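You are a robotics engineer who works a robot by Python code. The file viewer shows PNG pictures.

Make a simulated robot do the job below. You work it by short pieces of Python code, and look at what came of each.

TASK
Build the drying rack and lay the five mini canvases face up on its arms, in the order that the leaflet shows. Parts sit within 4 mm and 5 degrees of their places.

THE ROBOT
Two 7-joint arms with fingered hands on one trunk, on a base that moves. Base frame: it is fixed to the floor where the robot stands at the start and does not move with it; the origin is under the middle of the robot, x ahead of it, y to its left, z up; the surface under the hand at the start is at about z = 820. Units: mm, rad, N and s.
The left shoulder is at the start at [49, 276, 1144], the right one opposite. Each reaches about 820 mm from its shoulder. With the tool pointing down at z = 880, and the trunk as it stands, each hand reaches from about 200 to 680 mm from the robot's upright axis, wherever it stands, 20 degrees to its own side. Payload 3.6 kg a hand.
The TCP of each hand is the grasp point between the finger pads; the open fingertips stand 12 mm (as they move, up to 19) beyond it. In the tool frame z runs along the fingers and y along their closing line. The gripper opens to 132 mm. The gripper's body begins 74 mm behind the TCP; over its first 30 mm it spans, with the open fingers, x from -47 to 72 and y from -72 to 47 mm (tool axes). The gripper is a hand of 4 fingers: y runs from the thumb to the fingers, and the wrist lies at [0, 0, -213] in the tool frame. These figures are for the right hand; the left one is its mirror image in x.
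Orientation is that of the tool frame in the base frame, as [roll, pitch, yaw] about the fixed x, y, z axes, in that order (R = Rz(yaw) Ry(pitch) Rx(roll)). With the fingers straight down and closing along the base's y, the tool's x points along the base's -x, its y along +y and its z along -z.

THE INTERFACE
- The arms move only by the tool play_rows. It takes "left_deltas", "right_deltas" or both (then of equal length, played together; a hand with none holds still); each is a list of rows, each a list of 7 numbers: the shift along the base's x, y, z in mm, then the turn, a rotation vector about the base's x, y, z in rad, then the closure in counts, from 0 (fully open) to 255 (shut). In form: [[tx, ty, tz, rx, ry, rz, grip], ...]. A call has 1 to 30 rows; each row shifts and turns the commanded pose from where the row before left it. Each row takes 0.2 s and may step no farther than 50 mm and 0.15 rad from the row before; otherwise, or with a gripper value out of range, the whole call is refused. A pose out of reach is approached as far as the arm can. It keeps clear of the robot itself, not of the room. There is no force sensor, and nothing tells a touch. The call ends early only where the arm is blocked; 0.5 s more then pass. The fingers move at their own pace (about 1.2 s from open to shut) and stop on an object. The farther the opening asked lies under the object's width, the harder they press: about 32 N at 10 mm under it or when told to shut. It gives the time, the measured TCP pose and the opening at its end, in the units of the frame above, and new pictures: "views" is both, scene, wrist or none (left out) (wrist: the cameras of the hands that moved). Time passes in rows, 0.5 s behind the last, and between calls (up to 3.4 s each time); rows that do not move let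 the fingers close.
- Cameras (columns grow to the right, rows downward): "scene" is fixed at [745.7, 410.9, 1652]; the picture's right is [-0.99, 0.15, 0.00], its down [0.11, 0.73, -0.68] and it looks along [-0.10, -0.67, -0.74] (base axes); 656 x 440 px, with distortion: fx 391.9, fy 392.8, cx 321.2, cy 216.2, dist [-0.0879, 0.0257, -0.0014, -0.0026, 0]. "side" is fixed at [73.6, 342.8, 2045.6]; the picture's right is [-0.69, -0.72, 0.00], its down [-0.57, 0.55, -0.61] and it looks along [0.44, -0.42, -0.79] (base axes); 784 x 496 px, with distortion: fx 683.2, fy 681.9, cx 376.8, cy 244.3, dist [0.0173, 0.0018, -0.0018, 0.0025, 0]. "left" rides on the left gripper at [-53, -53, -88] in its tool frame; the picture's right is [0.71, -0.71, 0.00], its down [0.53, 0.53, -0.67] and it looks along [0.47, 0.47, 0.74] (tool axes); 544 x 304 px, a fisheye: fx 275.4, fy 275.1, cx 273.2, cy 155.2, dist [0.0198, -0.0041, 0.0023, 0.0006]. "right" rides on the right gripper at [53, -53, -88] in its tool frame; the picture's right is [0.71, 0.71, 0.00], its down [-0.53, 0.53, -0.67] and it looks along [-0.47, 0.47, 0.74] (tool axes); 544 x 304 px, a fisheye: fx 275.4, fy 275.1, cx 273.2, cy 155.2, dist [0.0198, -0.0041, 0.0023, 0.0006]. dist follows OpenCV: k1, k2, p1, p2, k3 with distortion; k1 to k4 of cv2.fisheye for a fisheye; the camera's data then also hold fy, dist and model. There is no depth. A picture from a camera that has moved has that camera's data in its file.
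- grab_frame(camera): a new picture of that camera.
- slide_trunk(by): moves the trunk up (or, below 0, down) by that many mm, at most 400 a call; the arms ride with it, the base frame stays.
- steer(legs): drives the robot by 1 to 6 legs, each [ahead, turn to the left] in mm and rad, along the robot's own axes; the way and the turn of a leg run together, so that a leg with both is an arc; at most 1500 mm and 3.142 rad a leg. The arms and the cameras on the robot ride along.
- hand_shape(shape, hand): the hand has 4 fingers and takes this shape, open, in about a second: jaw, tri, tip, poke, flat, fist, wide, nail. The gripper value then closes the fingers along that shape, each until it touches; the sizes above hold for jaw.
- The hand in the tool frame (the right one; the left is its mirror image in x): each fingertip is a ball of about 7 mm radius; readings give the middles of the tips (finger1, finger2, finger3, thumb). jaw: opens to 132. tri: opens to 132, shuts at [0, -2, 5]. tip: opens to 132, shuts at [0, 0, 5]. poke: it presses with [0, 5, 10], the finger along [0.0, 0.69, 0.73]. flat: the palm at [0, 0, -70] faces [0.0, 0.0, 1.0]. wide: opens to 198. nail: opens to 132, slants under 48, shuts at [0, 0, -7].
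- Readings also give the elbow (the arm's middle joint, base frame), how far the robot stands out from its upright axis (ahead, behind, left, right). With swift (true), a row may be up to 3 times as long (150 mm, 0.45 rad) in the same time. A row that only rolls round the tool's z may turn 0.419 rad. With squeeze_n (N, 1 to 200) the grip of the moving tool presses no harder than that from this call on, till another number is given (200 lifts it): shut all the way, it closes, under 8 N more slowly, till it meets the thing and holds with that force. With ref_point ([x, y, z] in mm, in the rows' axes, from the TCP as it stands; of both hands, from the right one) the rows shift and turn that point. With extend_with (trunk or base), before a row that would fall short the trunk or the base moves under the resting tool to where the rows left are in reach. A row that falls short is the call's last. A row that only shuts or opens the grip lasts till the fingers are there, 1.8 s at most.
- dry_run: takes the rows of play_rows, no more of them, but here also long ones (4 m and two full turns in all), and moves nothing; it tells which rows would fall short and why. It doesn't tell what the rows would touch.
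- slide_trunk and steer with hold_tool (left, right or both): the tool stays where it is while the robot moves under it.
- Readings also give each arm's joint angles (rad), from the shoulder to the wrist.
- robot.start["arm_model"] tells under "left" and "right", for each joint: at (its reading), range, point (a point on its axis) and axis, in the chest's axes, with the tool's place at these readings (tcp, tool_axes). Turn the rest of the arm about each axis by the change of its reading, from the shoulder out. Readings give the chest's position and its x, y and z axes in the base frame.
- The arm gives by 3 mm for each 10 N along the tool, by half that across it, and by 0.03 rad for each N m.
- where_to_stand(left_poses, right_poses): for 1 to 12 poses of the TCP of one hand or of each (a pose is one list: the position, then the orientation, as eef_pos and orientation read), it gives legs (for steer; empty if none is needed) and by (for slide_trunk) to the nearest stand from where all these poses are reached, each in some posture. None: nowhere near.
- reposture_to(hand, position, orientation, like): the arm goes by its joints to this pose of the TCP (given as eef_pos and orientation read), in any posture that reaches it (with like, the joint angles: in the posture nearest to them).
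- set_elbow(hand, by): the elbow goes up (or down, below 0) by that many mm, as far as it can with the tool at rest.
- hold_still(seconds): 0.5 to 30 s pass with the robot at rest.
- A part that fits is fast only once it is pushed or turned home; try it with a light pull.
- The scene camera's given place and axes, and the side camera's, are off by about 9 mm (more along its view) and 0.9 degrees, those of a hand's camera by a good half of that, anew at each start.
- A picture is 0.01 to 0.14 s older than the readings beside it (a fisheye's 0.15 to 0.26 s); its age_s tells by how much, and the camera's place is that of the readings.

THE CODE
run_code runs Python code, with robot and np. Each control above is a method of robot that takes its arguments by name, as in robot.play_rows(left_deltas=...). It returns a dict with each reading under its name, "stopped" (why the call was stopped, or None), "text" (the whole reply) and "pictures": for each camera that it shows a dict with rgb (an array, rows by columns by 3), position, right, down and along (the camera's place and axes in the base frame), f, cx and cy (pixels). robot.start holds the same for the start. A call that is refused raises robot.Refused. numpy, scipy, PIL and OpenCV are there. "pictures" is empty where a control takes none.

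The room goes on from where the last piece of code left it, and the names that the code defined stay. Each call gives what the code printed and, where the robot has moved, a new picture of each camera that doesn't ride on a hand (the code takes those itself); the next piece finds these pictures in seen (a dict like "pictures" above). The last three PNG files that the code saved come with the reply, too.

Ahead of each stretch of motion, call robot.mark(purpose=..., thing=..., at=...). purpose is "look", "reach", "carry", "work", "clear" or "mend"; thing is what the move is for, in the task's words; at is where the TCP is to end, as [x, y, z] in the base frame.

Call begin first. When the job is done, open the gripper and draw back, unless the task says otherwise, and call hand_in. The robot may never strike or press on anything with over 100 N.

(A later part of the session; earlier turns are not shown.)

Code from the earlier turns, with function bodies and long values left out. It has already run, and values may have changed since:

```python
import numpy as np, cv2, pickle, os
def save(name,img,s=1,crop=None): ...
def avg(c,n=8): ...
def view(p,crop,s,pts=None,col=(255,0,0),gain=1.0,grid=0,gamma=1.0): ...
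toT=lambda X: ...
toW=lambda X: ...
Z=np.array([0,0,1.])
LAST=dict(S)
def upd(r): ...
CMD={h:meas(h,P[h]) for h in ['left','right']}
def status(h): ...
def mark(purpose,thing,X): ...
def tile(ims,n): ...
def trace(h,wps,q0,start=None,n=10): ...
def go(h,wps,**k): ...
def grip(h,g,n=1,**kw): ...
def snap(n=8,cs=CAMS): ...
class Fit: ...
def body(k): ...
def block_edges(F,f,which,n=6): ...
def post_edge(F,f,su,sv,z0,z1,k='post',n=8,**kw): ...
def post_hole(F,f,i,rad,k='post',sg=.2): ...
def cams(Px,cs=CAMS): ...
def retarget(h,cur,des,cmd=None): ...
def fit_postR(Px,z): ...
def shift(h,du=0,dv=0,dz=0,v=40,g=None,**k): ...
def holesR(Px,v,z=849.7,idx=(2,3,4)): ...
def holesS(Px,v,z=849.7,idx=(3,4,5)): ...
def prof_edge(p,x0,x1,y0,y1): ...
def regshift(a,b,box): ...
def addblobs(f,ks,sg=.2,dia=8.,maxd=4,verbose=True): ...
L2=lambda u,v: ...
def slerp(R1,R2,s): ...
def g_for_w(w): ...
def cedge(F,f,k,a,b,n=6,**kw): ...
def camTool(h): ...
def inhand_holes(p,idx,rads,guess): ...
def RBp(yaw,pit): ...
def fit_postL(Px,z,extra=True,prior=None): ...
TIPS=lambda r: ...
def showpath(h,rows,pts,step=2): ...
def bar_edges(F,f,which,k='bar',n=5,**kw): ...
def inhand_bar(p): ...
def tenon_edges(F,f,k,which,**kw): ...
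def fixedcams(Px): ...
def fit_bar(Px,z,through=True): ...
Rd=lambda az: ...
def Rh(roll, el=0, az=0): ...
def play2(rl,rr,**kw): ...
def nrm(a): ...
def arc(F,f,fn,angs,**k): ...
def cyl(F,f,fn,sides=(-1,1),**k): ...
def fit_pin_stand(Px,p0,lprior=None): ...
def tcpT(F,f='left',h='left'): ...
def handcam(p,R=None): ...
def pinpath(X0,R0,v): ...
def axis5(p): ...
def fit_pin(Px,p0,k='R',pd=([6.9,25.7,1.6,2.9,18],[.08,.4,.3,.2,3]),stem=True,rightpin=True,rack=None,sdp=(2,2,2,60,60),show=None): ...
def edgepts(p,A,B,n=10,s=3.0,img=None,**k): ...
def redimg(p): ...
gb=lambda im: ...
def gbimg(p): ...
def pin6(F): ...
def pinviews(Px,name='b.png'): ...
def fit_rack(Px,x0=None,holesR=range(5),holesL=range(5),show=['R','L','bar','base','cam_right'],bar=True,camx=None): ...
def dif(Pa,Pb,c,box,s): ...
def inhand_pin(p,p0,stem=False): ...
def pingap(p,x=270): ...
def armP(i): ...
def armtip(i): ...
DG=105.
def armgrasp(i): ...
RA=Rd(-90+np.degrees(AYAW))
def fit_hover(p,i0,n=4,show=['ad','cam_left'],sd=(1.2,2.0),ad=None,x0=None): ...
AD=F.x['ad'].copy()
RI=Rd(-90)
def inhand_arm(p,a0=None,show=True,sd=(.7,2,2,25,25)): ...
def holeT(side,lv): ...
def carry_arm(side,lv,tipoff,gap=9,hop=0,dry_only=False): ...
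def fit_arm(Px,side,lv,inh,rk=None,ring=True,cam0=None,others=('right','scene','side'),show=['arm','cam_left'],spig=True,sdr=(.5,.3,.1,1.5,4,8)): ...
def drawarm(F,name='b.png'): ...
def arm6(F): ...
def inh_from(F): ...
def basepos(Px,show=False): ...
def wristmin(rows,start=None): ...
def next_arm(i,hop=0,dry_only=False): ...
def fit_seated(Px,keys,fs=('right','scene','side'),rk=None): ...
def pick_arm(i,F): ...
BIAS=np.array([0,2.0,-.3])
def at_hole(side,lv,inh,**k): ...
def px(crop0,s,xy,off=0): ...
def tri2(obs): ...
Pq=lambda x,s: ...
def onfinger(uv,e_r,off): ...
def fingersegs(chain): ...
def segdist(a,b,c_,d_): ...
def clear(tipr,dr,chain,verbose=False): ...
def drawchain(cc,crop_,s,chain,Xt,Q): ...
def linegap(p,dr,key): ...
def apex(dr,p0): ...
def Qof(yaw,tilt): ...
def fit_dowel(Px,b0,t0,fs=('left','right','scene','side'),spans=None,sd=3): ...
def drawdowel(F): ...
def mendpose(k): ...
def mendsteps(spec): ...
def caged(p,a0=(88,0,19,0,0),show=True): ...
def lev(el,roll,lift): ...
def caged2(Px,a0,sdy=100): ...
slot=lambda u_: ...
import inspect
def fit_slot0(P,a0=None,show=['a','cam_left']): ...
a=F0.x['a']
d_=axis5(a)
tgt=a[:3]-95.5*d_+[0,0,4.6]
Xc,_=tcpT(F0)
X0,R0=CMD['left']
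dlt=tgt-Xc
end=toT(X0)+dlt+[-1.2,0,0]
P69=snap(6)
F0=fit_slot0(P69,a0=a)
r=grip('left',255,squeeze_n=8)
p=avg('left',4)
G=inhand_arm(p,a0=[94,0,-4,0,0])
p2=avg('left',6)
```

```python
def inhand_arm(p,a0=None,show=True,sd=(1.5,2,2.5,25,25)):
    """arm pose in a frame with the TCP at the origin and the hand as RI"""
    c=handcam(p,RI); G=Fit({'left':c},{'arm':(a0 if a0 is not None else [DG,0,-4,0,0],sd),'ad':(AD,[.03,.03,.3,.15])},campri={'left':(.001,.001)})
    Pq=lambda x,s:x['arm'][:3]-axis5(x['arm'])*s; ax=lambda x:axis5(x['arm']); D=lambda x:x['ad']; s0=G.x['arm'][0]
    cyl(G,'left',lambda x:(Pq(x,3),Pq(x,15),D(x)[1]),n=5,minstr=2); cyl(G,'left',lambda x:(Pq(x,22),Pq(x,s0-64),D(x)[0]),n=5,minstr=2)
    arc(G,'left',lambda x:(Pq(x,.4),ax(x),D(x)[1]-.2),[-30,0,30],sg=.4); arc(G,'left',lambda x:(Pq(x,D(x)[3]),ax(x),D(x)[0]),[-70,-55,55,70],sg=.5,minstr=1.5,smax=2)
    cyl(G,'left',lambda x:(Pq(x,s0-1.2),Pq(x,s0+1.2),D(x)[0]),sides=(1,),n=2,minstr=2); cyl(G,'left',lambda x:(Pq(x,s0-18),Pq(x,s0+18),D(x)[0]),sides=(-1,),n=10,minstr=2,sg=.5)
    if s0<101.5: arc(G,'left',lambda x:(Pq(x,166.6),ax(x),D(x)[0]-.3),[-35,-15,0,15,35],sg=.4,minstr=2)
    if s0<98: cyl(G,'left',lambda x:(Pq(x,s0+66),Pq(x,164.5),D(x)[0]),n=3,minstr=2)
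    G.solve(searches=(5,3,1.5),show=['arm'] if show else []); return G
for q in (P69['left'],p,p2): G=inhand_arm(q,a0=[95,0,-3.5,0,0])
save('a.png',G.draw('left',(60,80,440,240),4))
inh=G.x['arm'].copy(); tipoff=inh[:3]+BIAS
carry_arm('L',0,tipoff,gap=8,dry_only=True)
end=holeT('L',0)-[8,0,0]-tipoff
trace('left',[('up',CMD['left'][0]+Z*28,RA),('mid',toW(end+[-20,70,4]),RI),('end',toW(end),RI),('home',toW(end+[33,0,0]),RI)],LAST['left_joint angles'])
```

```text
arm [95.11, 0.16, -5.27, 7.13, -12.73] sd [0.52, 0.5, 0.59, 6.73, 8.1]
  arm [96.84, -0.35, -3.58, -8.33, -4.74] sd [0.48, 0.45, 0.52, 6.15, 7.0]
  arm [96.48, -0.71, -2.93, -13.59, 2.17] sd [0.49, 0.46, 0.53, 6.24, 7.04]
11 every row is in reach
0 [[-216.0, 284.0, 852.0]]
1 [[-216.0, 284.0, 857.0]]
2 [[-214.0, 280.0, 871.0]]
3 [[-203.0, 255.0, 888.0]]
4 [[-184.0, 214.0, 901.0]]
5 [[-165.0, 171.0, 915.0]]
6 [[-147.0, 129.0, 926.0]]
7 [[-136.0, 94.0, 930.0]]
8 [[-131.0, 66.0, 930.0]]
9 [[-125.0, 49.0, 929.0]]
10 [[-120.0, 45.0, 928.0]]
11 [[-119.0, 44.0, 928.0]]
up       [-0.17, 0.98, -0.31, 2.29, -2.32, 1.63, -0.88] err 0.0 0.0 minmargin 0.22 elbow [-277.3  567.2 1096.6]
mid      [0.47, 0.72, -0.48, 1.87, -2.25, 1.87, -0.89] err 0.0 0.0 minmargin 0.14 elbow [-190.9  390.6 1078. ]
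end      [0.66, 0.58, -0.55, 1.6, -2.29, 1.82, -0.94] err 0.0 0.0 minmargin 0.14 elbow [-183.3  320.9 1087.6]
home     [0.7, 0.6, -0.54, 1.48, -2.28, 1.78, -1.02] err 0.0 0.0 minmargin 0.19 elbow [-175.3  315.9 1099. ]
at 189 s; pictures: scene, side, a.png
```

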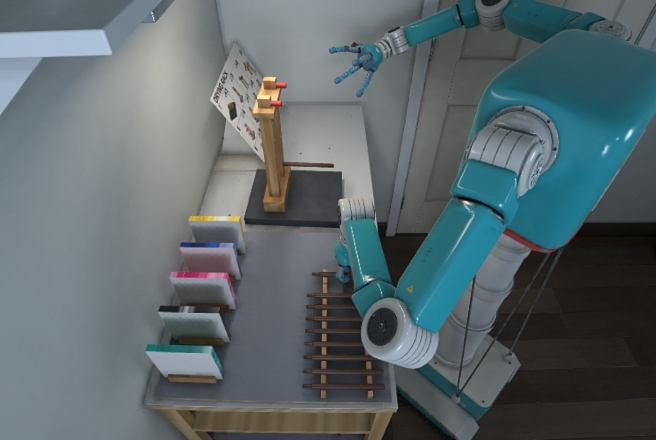

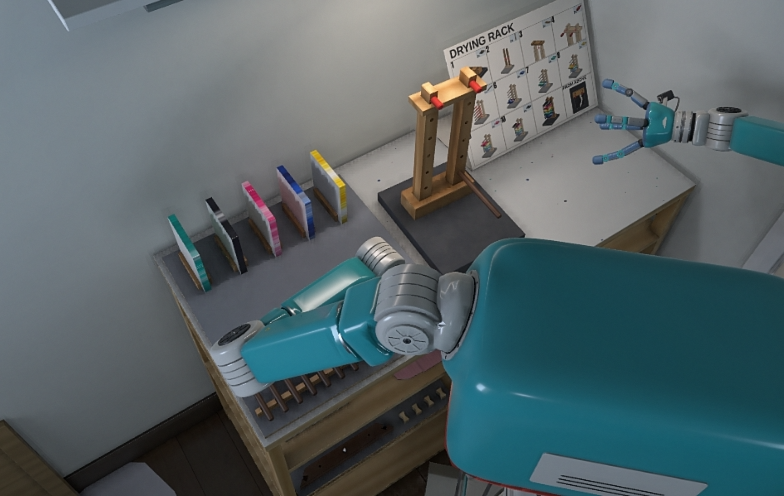

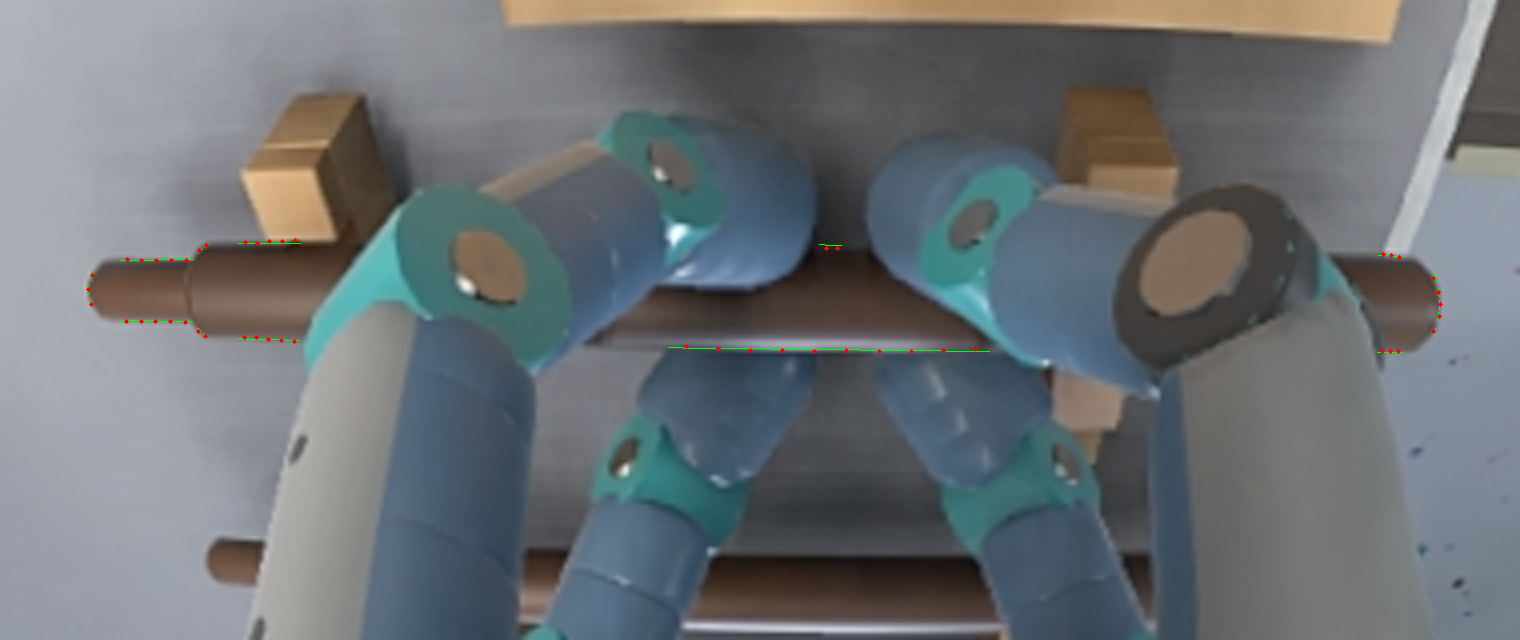

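```python
carry_arm('L',0,tipoff,gap=8)
assert 15<LAST['left_gripper_width']<22
p=avg('left',4); G=inhand_arm(p,a0=inh)
F=at_hole('L',0,G.x['arm']); drawarm(F)
```

```text
t=191.0 left cmd [-119.1   43.7  927.8] meas-cmd [-0.9  1.8 -0.7] mrad [-0.8  2.   5.7] w 17.7 q [0.72, 0.68, -0.69, 1.61, -2.17, 1.74, -0.85] elbow [-162.8  327.8 1112.8]
  arm [96.84, -0.4, -3.46, -9.89, -3.02] sd [0.48, 0.45, 0.52, 6.17, 6.99]
  arm [-25.2, 47.42, 923.4, 5.03, -11.76] sd [0.55, 0.41, 0.42, 3.45, 3.69]
  cam_left [2.22, 2.08, 0.16, -2.29, 0.34, -2.64] sd [0.52, 0.4, 0.36, 2.21, 2.48, 2.18]
hole [-14.47, 44.81, 924.65] tip-hole [-10.73, 2.62, -1.24] (pred [-10.87, 2.44, -1.13] ) tcp [-122.1, 46.9, 927.1] L [0.4, 44.9, 849.8, 0.3, 1.6, 5.0]
in hand [97.0, -0.2, -3.6, -2.4, -10.5] arm yaw/pitch [5.0, -11.8]
at 191 s; pictures: scene, side, b.png, a.png
```

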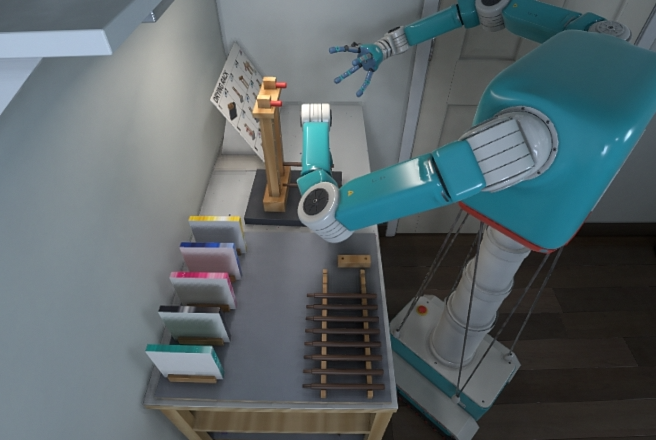

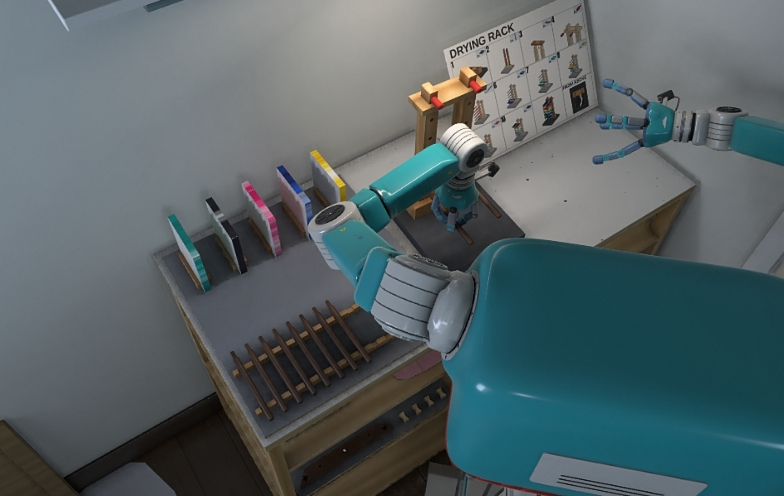

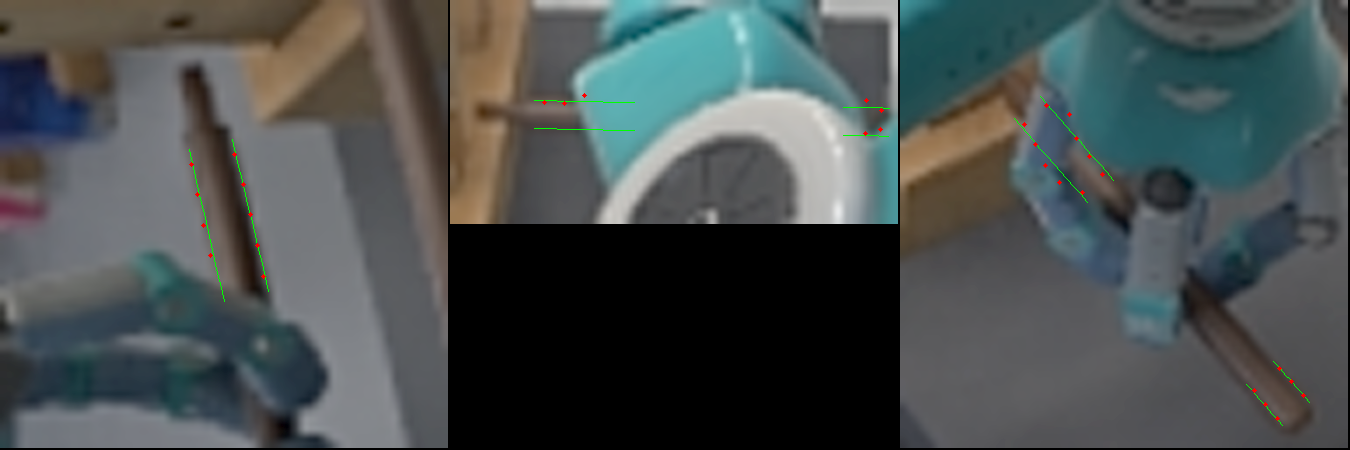

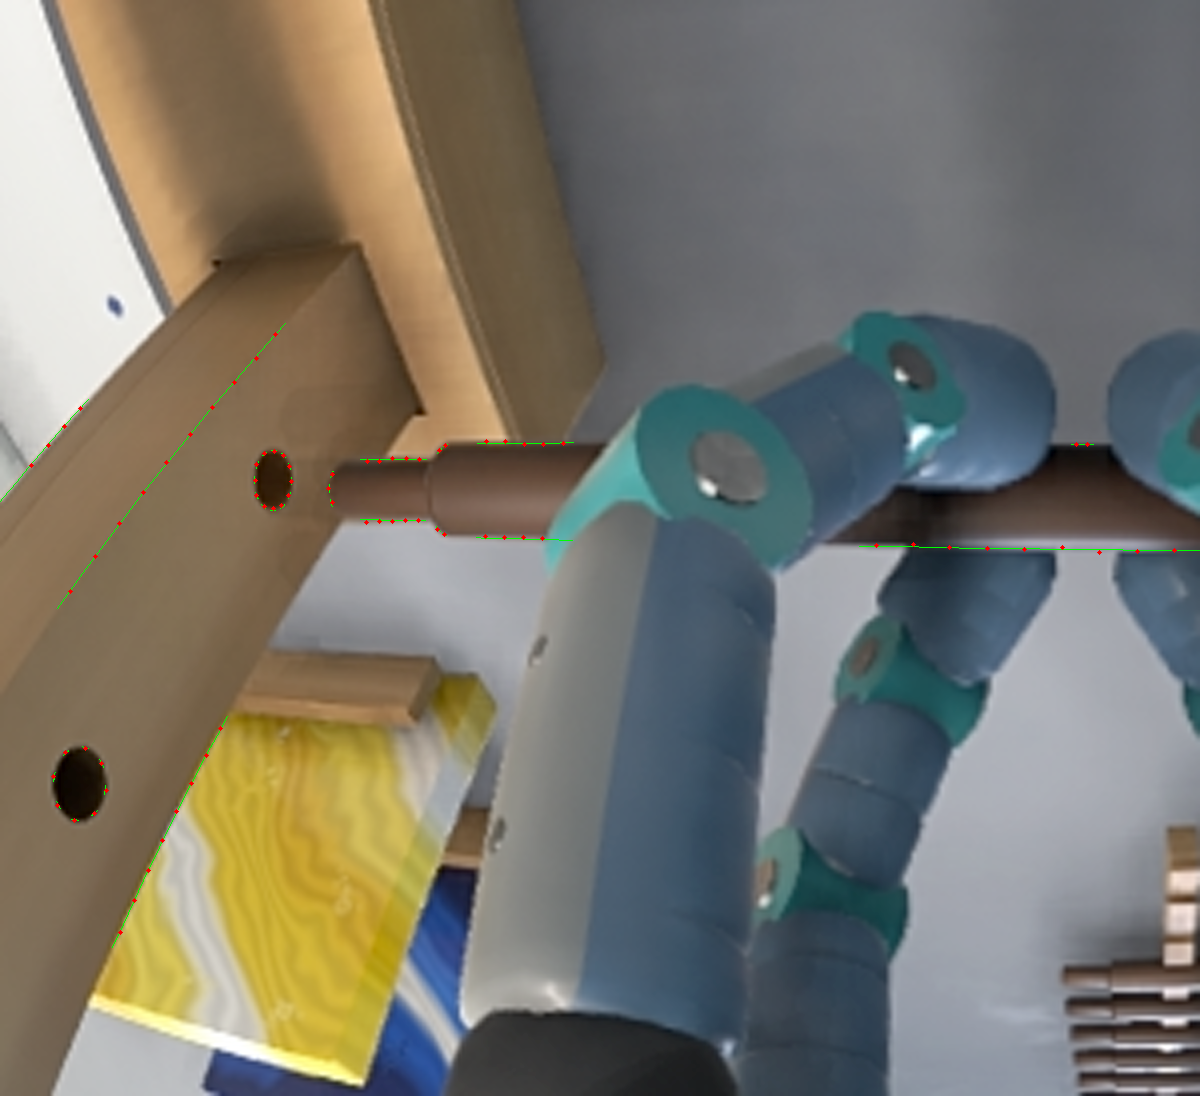

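```python
src=inspect.getsource(fit_arm)
old=src[src.index("    cyl(F,'left',lambda x:(Pq(x,22),Pq(x,36)"):src.index("    F.solve(searches=(3,2,1.5),show=show)")]
new='''    cyl(F,'left',lambda x:(Pq(x,22),Pq(x,s0-64),D(x)[0]),n=5,minstr=2); arc(F,'left',lambda x:(Pq(x,D(x)[3]),ax(x),D(x)[0]),[-70,-55,55,70],sg=.5,minstr=1.5,smax=2)
    cyl(F,'left',lambda x:(Pq(x,s0-1.2),Pq(x,s0+1.2),D(x)[0]),sides=(1,),n=2,minstr=2); cyl(F,'left',lambda x:(Pq(x,s0-18),Pq(x,s0+18),D(x)[0]),sides=(-1,),n=10,minstr=2,sg=.5)
    if s0<102: arc(F,'left',lambda x:(Pq(x,166.6),ax(x),D(x)[0]-.3),[-35,-15,0,15,35],sg=.4,minstr=2)
    if s0<98.5: cyl(F,'left',lambda x:(Pq(x,s0+65),Pq(x,164.5),D(x)[0]),n=3,minstr=2)
    for j,f in enumerate(('right','scene','side')):
        if f in others or f+'F' in others: cyl(F,f,lambda x,j=j:(Pq(x,22),Pq(x,58),x['rr'][j]),n=5,minstr=2,sg=.6,smax=1.6)
        if f in others or f+'B' in others: cyl(F,f,lambda x,j=j:(Pq(x,140),Pq(x,163),x['rr'][j]),n=4,minstr=2,sg=.6,smax=1.6)
'''
FIT_ARM_SRC=src.replace(old,new).replace("others=('right','scene','side')","others=('right','sideB')")
exec(FIT_ARM_SRC)
F=fit_arm(F.P,'L',0,G.x['arm']); inh=inh_from(F); print(inh.round(1))
def align(F,gap,v=30,extra=(0,0,0),pitch=0):
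    des=np.r_[F.H-[gap,0,0]+extra,0,-pitch,F.x[F.side][5]*.5 if hasattr(F,'side') else 0]
    X,R=retarget('left',arm6(F),des); go('left',[(X,R,255)],v=v); status('left')
align(F,2.5,extra=(0,-.3,.1))
F=at_hole('L',0,inh,ring=range(-90,91,20)); drawarm(F)
```

```text
arm [-25.22, 47.25, 923.43, 1.01, -7.55] sd [0.52, 0.44, 0.39, 3.97, 4.19]
  cam_left [2.2, 1.98, -0.08, -2.15, 1.39, -2.98] sd [0.52, 0.39, 0.33, 2.2, 2.36, 2.13]
hole [-14.51, 44.71, 924.65] tip-hole [-10.7, 2.55, -1.22] (pred [-10.83, 2.53, -1.14] ) tcp [-122.2, 46.7, 927.2] L [0.4, 44.8, 849.8, 0.4, 1.6, 5.9]
[97.  -0.3 -3.6 -7.3 -5.7]
t=192.3 left cmd [-110.9   41.   928.4] meas-cmd [-1.1  1.4  0.4] mrad [0.5 2.2 5.2] w 17.7 q [0.73, 0.68, -0.69, 1.59, -2.17, 1.73, -0.86] elbow [-162.1  325.2 1116.2]
  arm [-16.24, 42.45, 924.95, -4.67, 4.57] sd [0.53, 0.45, 0.41, 4.04, 4.28]
  cam_left [1.68, -0.05, 0.54, -1.82, -0.42, -2.4] sd [0.51, 0.39, 0.33, 2.23, 2.35, 2.16]
hole [-14.46, 44.86, 924.66] tip-hole [-1.79, -2.41, 0.29] (pred [-1.87, -1.86, -0.08] ) tcp [-113.3, 42.5, 927.5] L [0.4, 44.9, 849.8, -0.1, 2.5, 6.5]
in hand [97.1, -0.7, -3.2, -11.4, -2.7] arm yaw/pitch [-4.7, 4.6]
at 192 s; pictures: scene, side, b.png, a.png
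```

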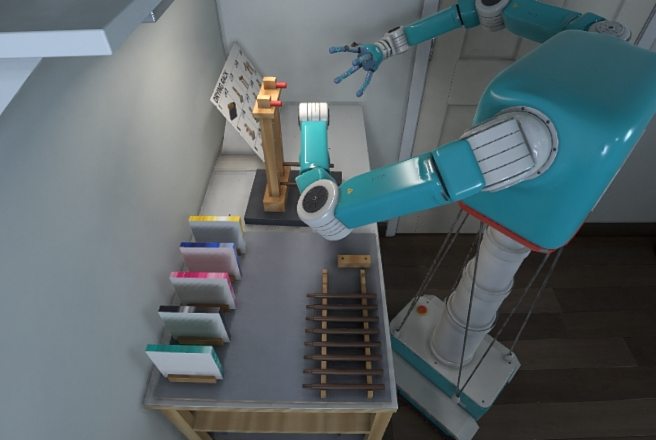

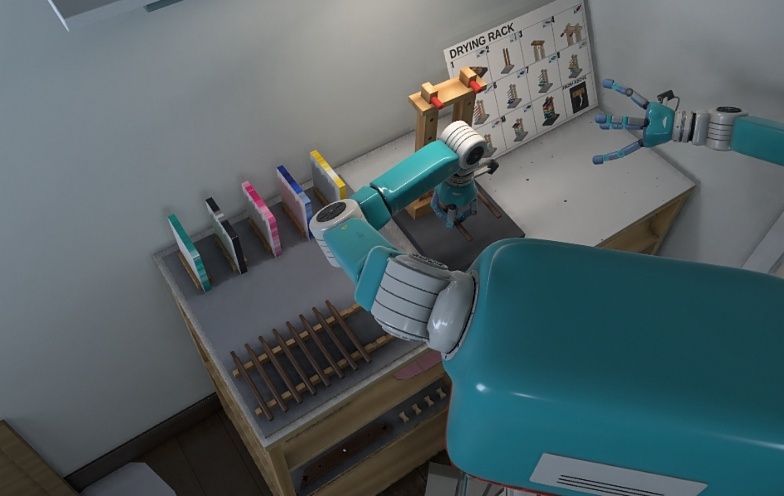

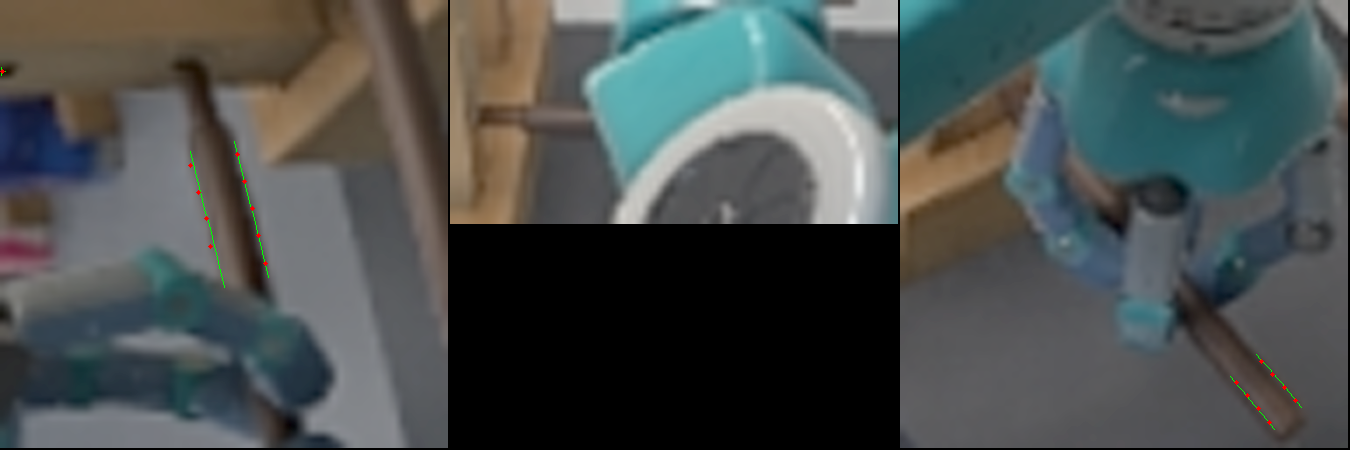

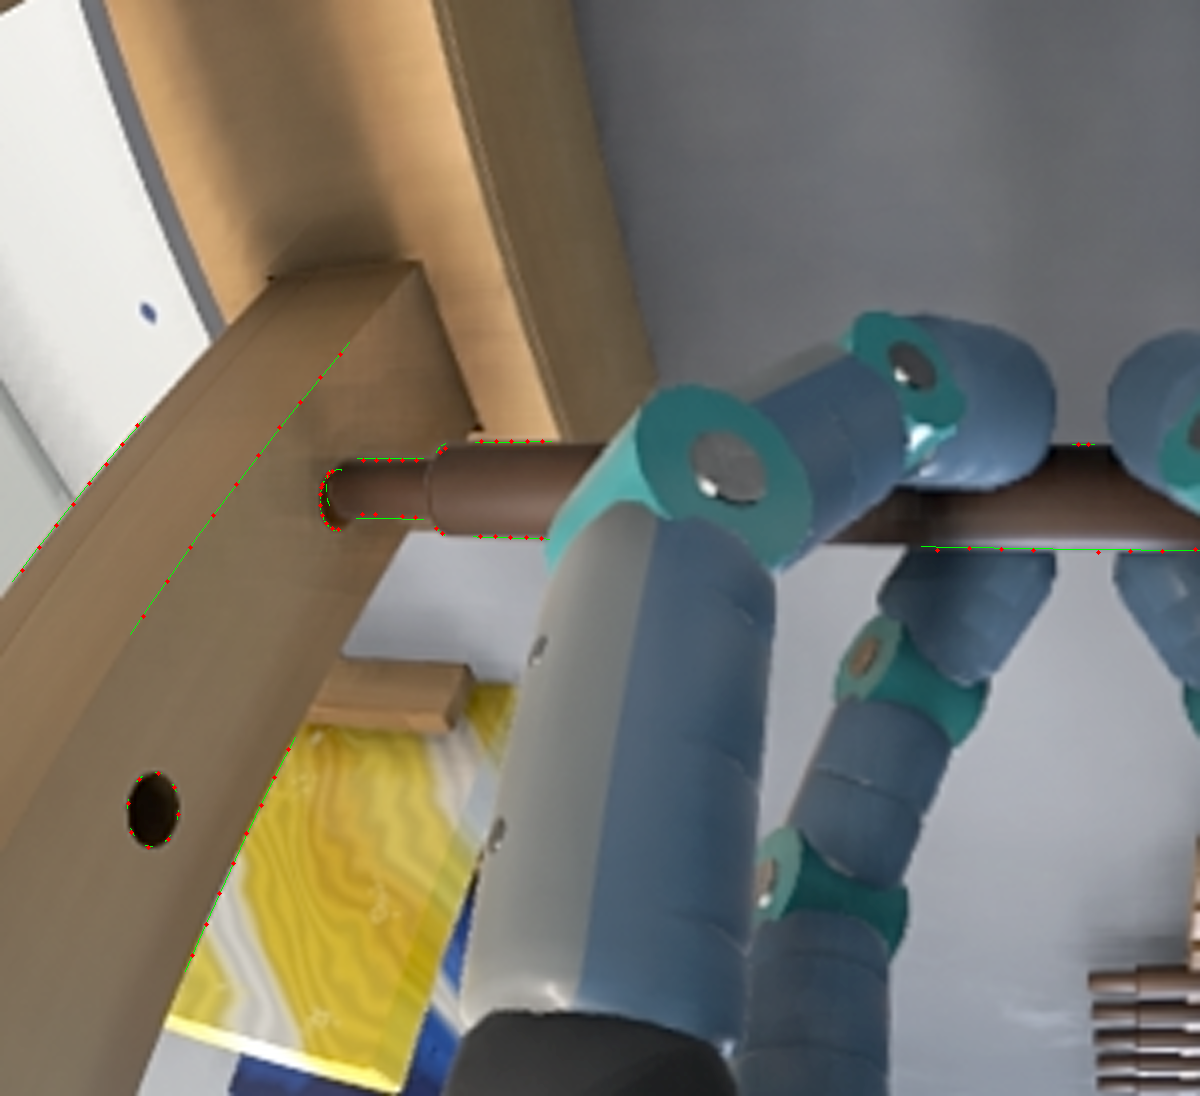

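```python
shift('left',0,2.1,-.1,v=15); status('left')
F=at_hole('L',0,inh,ring=range(-90,91,20)); drawarm(F)
```

```text
t=192.9 left cmd [-110.9   43.1  928.3] meas-cmd [0.1 1.2 1. ] mrad [0.3 1.7 3.6] w 17.7 q [0.73, 0.68, -0.69, 1.59, -2.17, 1.73, -0.86] elbow [-163.   332.2 1117.8]
  arm [-15.42, 42.9, 925.35, -8.79, 5.79] sd [0.53, 0.44, 0.39, 4.0, 4.25]
  cam_left [2.64, -1.54, -0.65, -1.72, 0.33, -2.08] sd [0.51, 0.39, 0.33, 2.24, 2.35, 2.17]
hole [-14.32, 44.99, 924.67] tip-hole [-1.1, -2.09, 0.68] (pred [-1.24, -1.3, 0.11] ) tcp [-112.6, 43.5, 927.7] L [0.5, 45.0, 849.8, -0.5, 2.5, 5.0]
in hand [97.1, -1.0, -3.0, -12.6, -1.7] arm yaw/pitch [-8.8, 5.8]
at 193 s; pictures: scene, side, b.png, a.png
```

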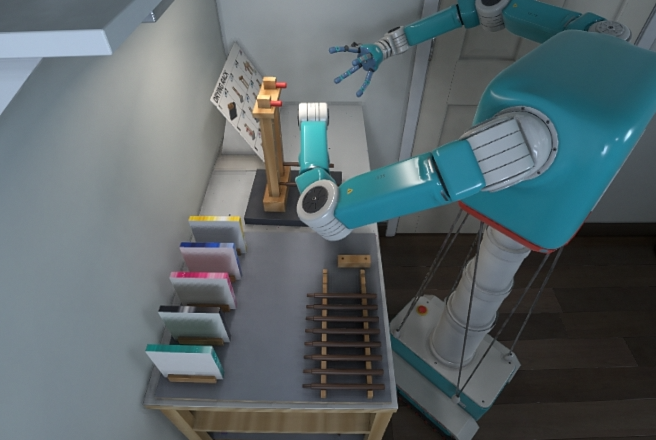

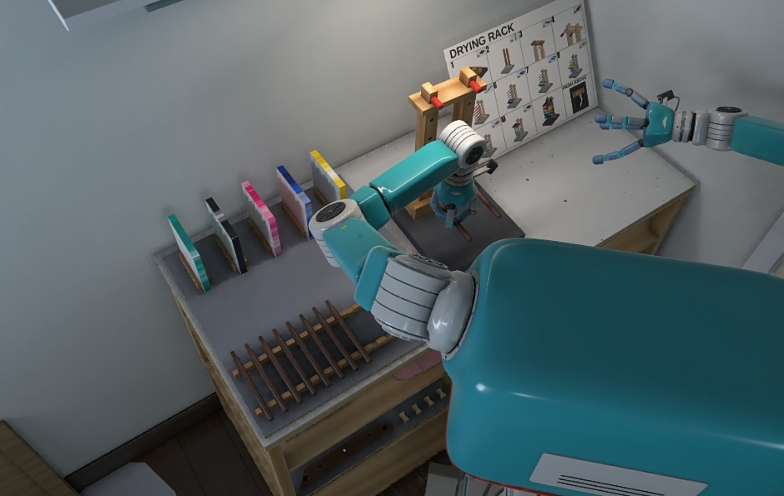

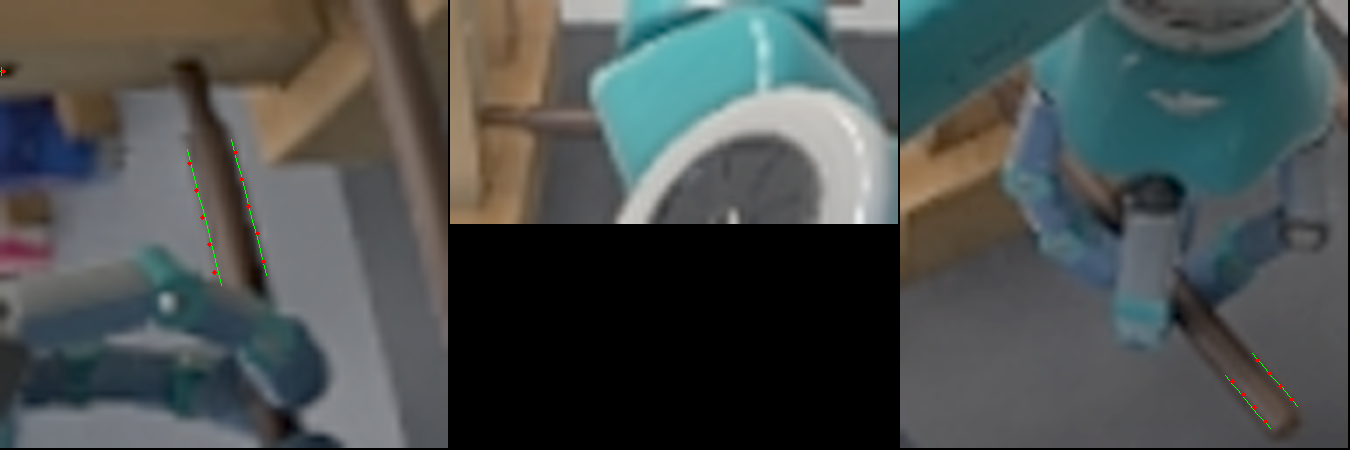

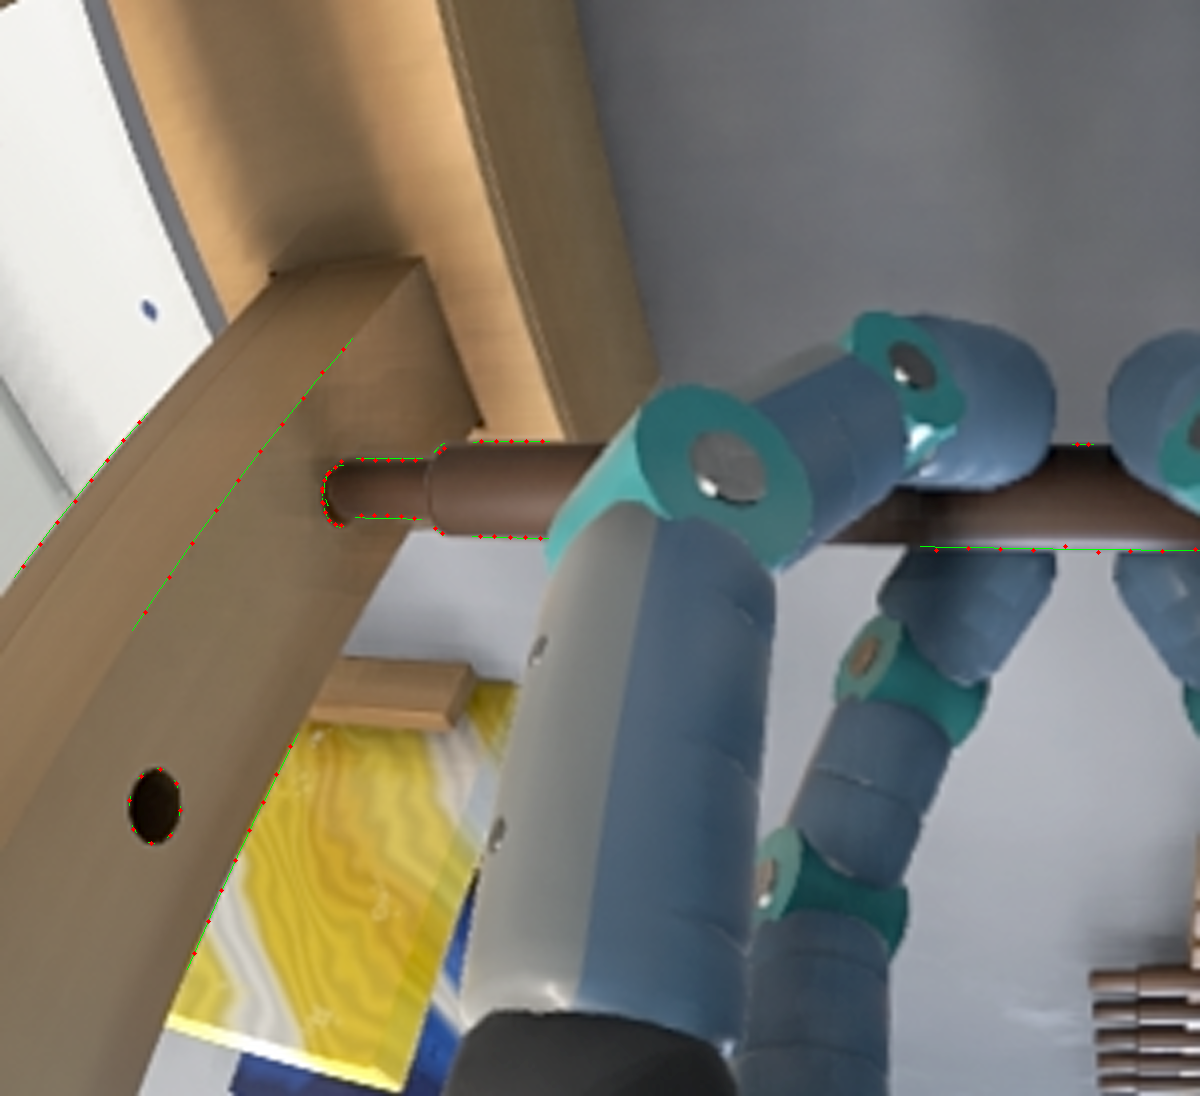

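```python
FIT_ARM_SRC=FIT_ARM_SRC.replace("cyl(F,f,lambda x,j=j:(Pq(x,22),Pq(x,58),x['rr'][j]),n=5,minstr=2,sg=.6,smax=1.6)","cyl(F,f,lambda x,j=j,e=(44 if f=='scene' else 58):(Pq(x,21),Pq(x,e),x['rr'][j]),n=6,minstr=2,sg=.45,smax=1.6)")
exec(FIT_ARM_SRC)
Px=F.P
for oth in [(),('right',),('sceneF',),('right','sceneF'),('right','sceneF','sideB')]:
    print(oth); F=fit_arm(Px,'L',0,inh,ring=range(-90,91,20),others=oth,show=[]); print(inh_from(F).round(1),F.x['rr'])
drawarm(F); save('c.png',F.draw('left',(60,95,130,150),18))
```

```text
()
hole [-14.39, 45.07, 924.66] tip-hole [-0.97, -1.94, 0.49] (pred [-1.16, -1.38, 0.11] ) tcp [-112.6, 43.8, 927.7] L [0.4, 45.1, 849.8, -0.5, 2.3, 3.3]
[ 97.2  -0.8  -3.2 -10.8  -3.9] [5.8 5.8 5.8]
('right',)
hole [-14.31, 45.06, 924.66] tip-hole [-1.24, -2.2, 0.82] (pred [-1.25, -1.37, 0.11] ) tcp [-112.5, 43.7, 927.6] L [0.5, 45.1, 849.8, -0.6, 2.4, 4.4]
[ 96.9  -1.1  -2.9 -14.7   0.6] [5.7 5.8 5.8]
('sceneF',)
hole [-14.39, 44.98, 924.68] tip-hole [-1.29, -2.29, 0.89] (pred [-1.17, -1.29, 0.1] ) tcp [-112.7, 43.6, 927.8] L [0.4, 45.0, 849.8, -0.4, 2.4, 3.6]
[ 97.   -1.1  -2.9 -14.4   0.2] [5.8 3.7 5.8]
('right', 'sceneF')
hole [-14.32, 44.93, 924.68] tip-hole [-1.53, -2.53, 1.19] (pred [-1.24, -1.25, 0.09] ) tcp [-112.6, 43.4, 927.8] L [0.5, 45.0, 849.8, -0.4, 2.6, 4.7]
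[ 96.7  -1.4  -2.6 -17.7   4. ] [5.7 3.5 5.8]
('right', 'sceneF', 'sideB')
hole [-14.33, 44.88, 924.69] tip-hole [-1.43, -2.45, 1.09] (pred [-1.23, -1.2, 0.09] ) tcp [-112.6, 43.3, 927.8] L [0.5, 44.9, 849.8, -0.4, 2.7, 5.3]
[ 96.9  -1.3  -2.7 -15.9   2.1] [5.7 3.4 5.2]
at 193 s; pictures: b.png, a.png, c.png
```

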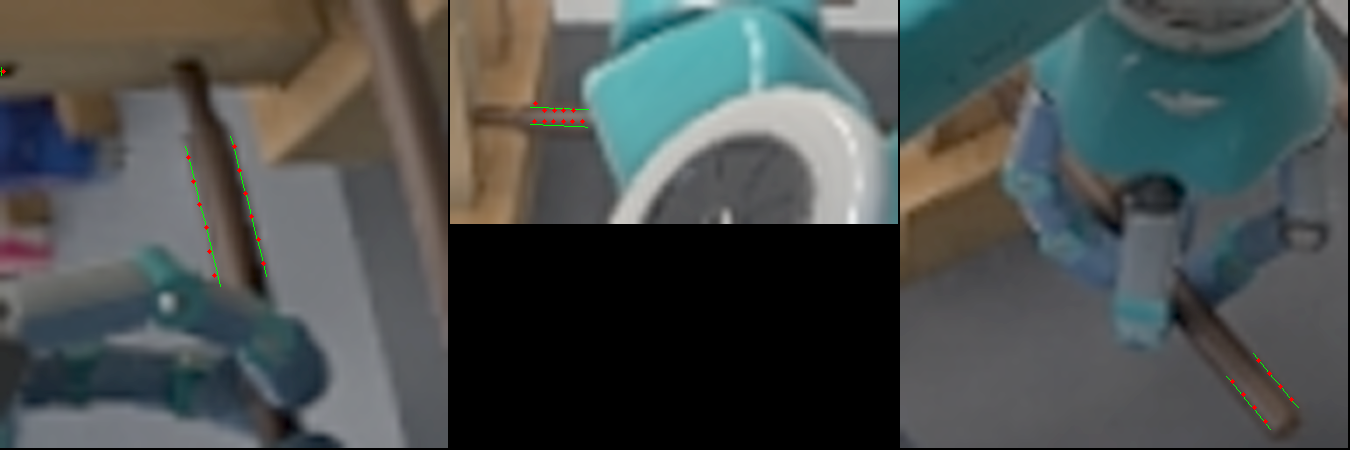

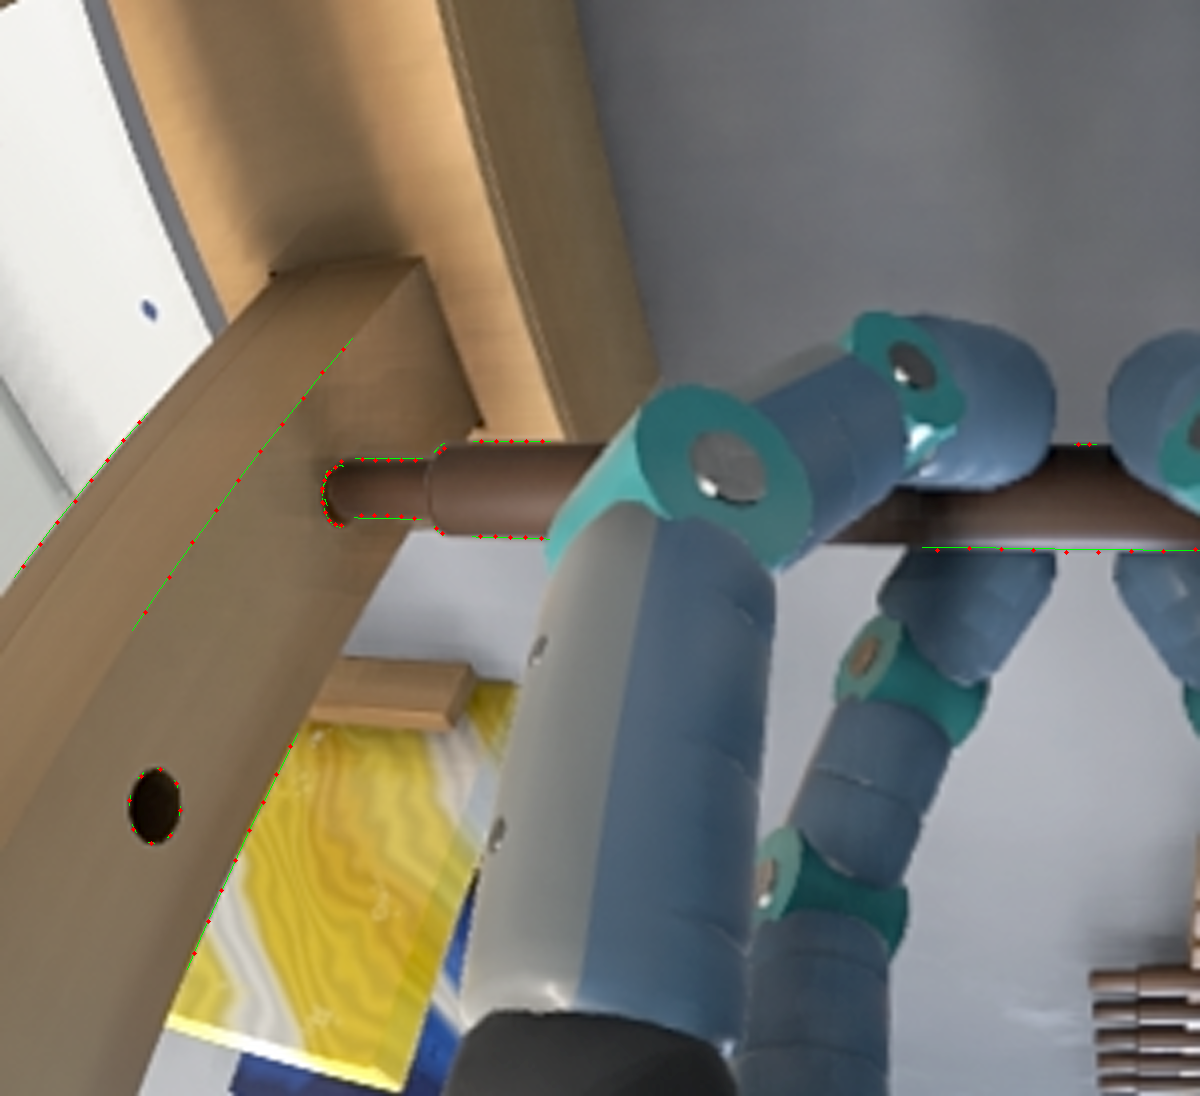

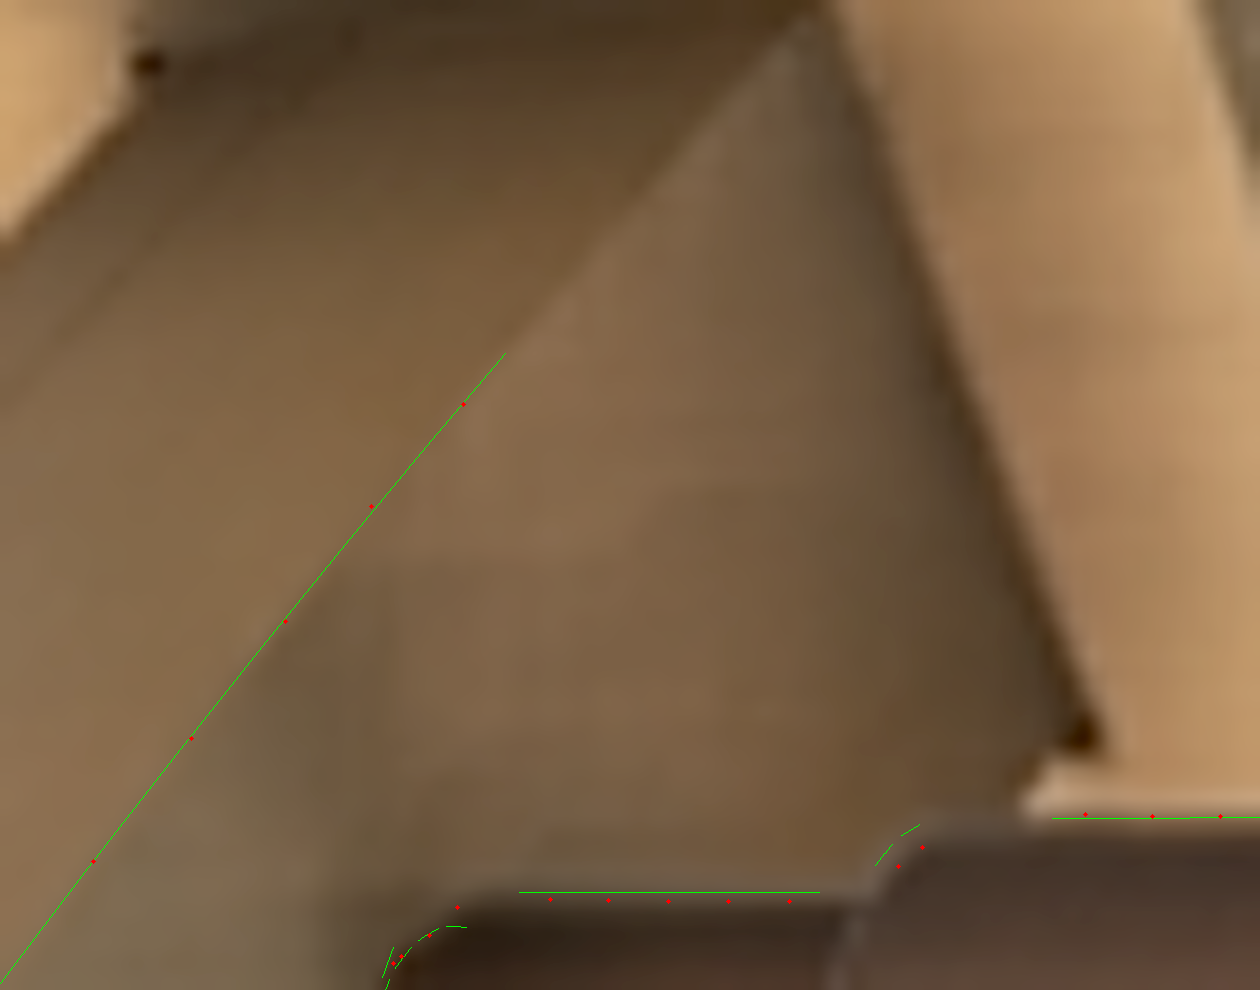

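```python
shift('left',-.3,1.7,-.5,v=15); status('left')
F=at_hole('L',0,inh,ring=range(-90,91,20),spig=4); drawarm(F); save('c.png',F.draw('left',(65,135,125,175),18))
```

```text
t=193.6 left cmd [-111.2   44.8  927.8] meas-cmd [-1.   1.7  0.2] mrad [0.5 1.8 4.7] w 17.7 q [0.73, 0.68, -0.69, 1.6, -2.17, 1.73, -0.86] elbow [-163.3  331.4 1113.8]
  arm [-16.1, 45.15, 925.22, -9.23, 7.69] sd [0.53, 0.5, 0.45, 4.17, 4.43]
  cam_left [0.73, -0.84, -0.49, -1.46, -0.76, -1.28] sd [0.51, 0.39, 0.32, 2.21, 2.34, 2.17]
hole [-14.54, 44.97, 924.65] tip-hole [-1.56, 0.19, 0.57] (pred [-1.3, 0.64, 0.19] ) tcp [-112.8, 45.4, 927.7] L [0.3, 45.0, 849.8, -0.1, 1.7, 4.6]
in hand [96.7, -0.7, -3.2, -13.9, 0.1] arm yaw/pitch [-9.2, 7.7]
at 194 s; pictures: scene, side, b.png, a.png, c.png
```

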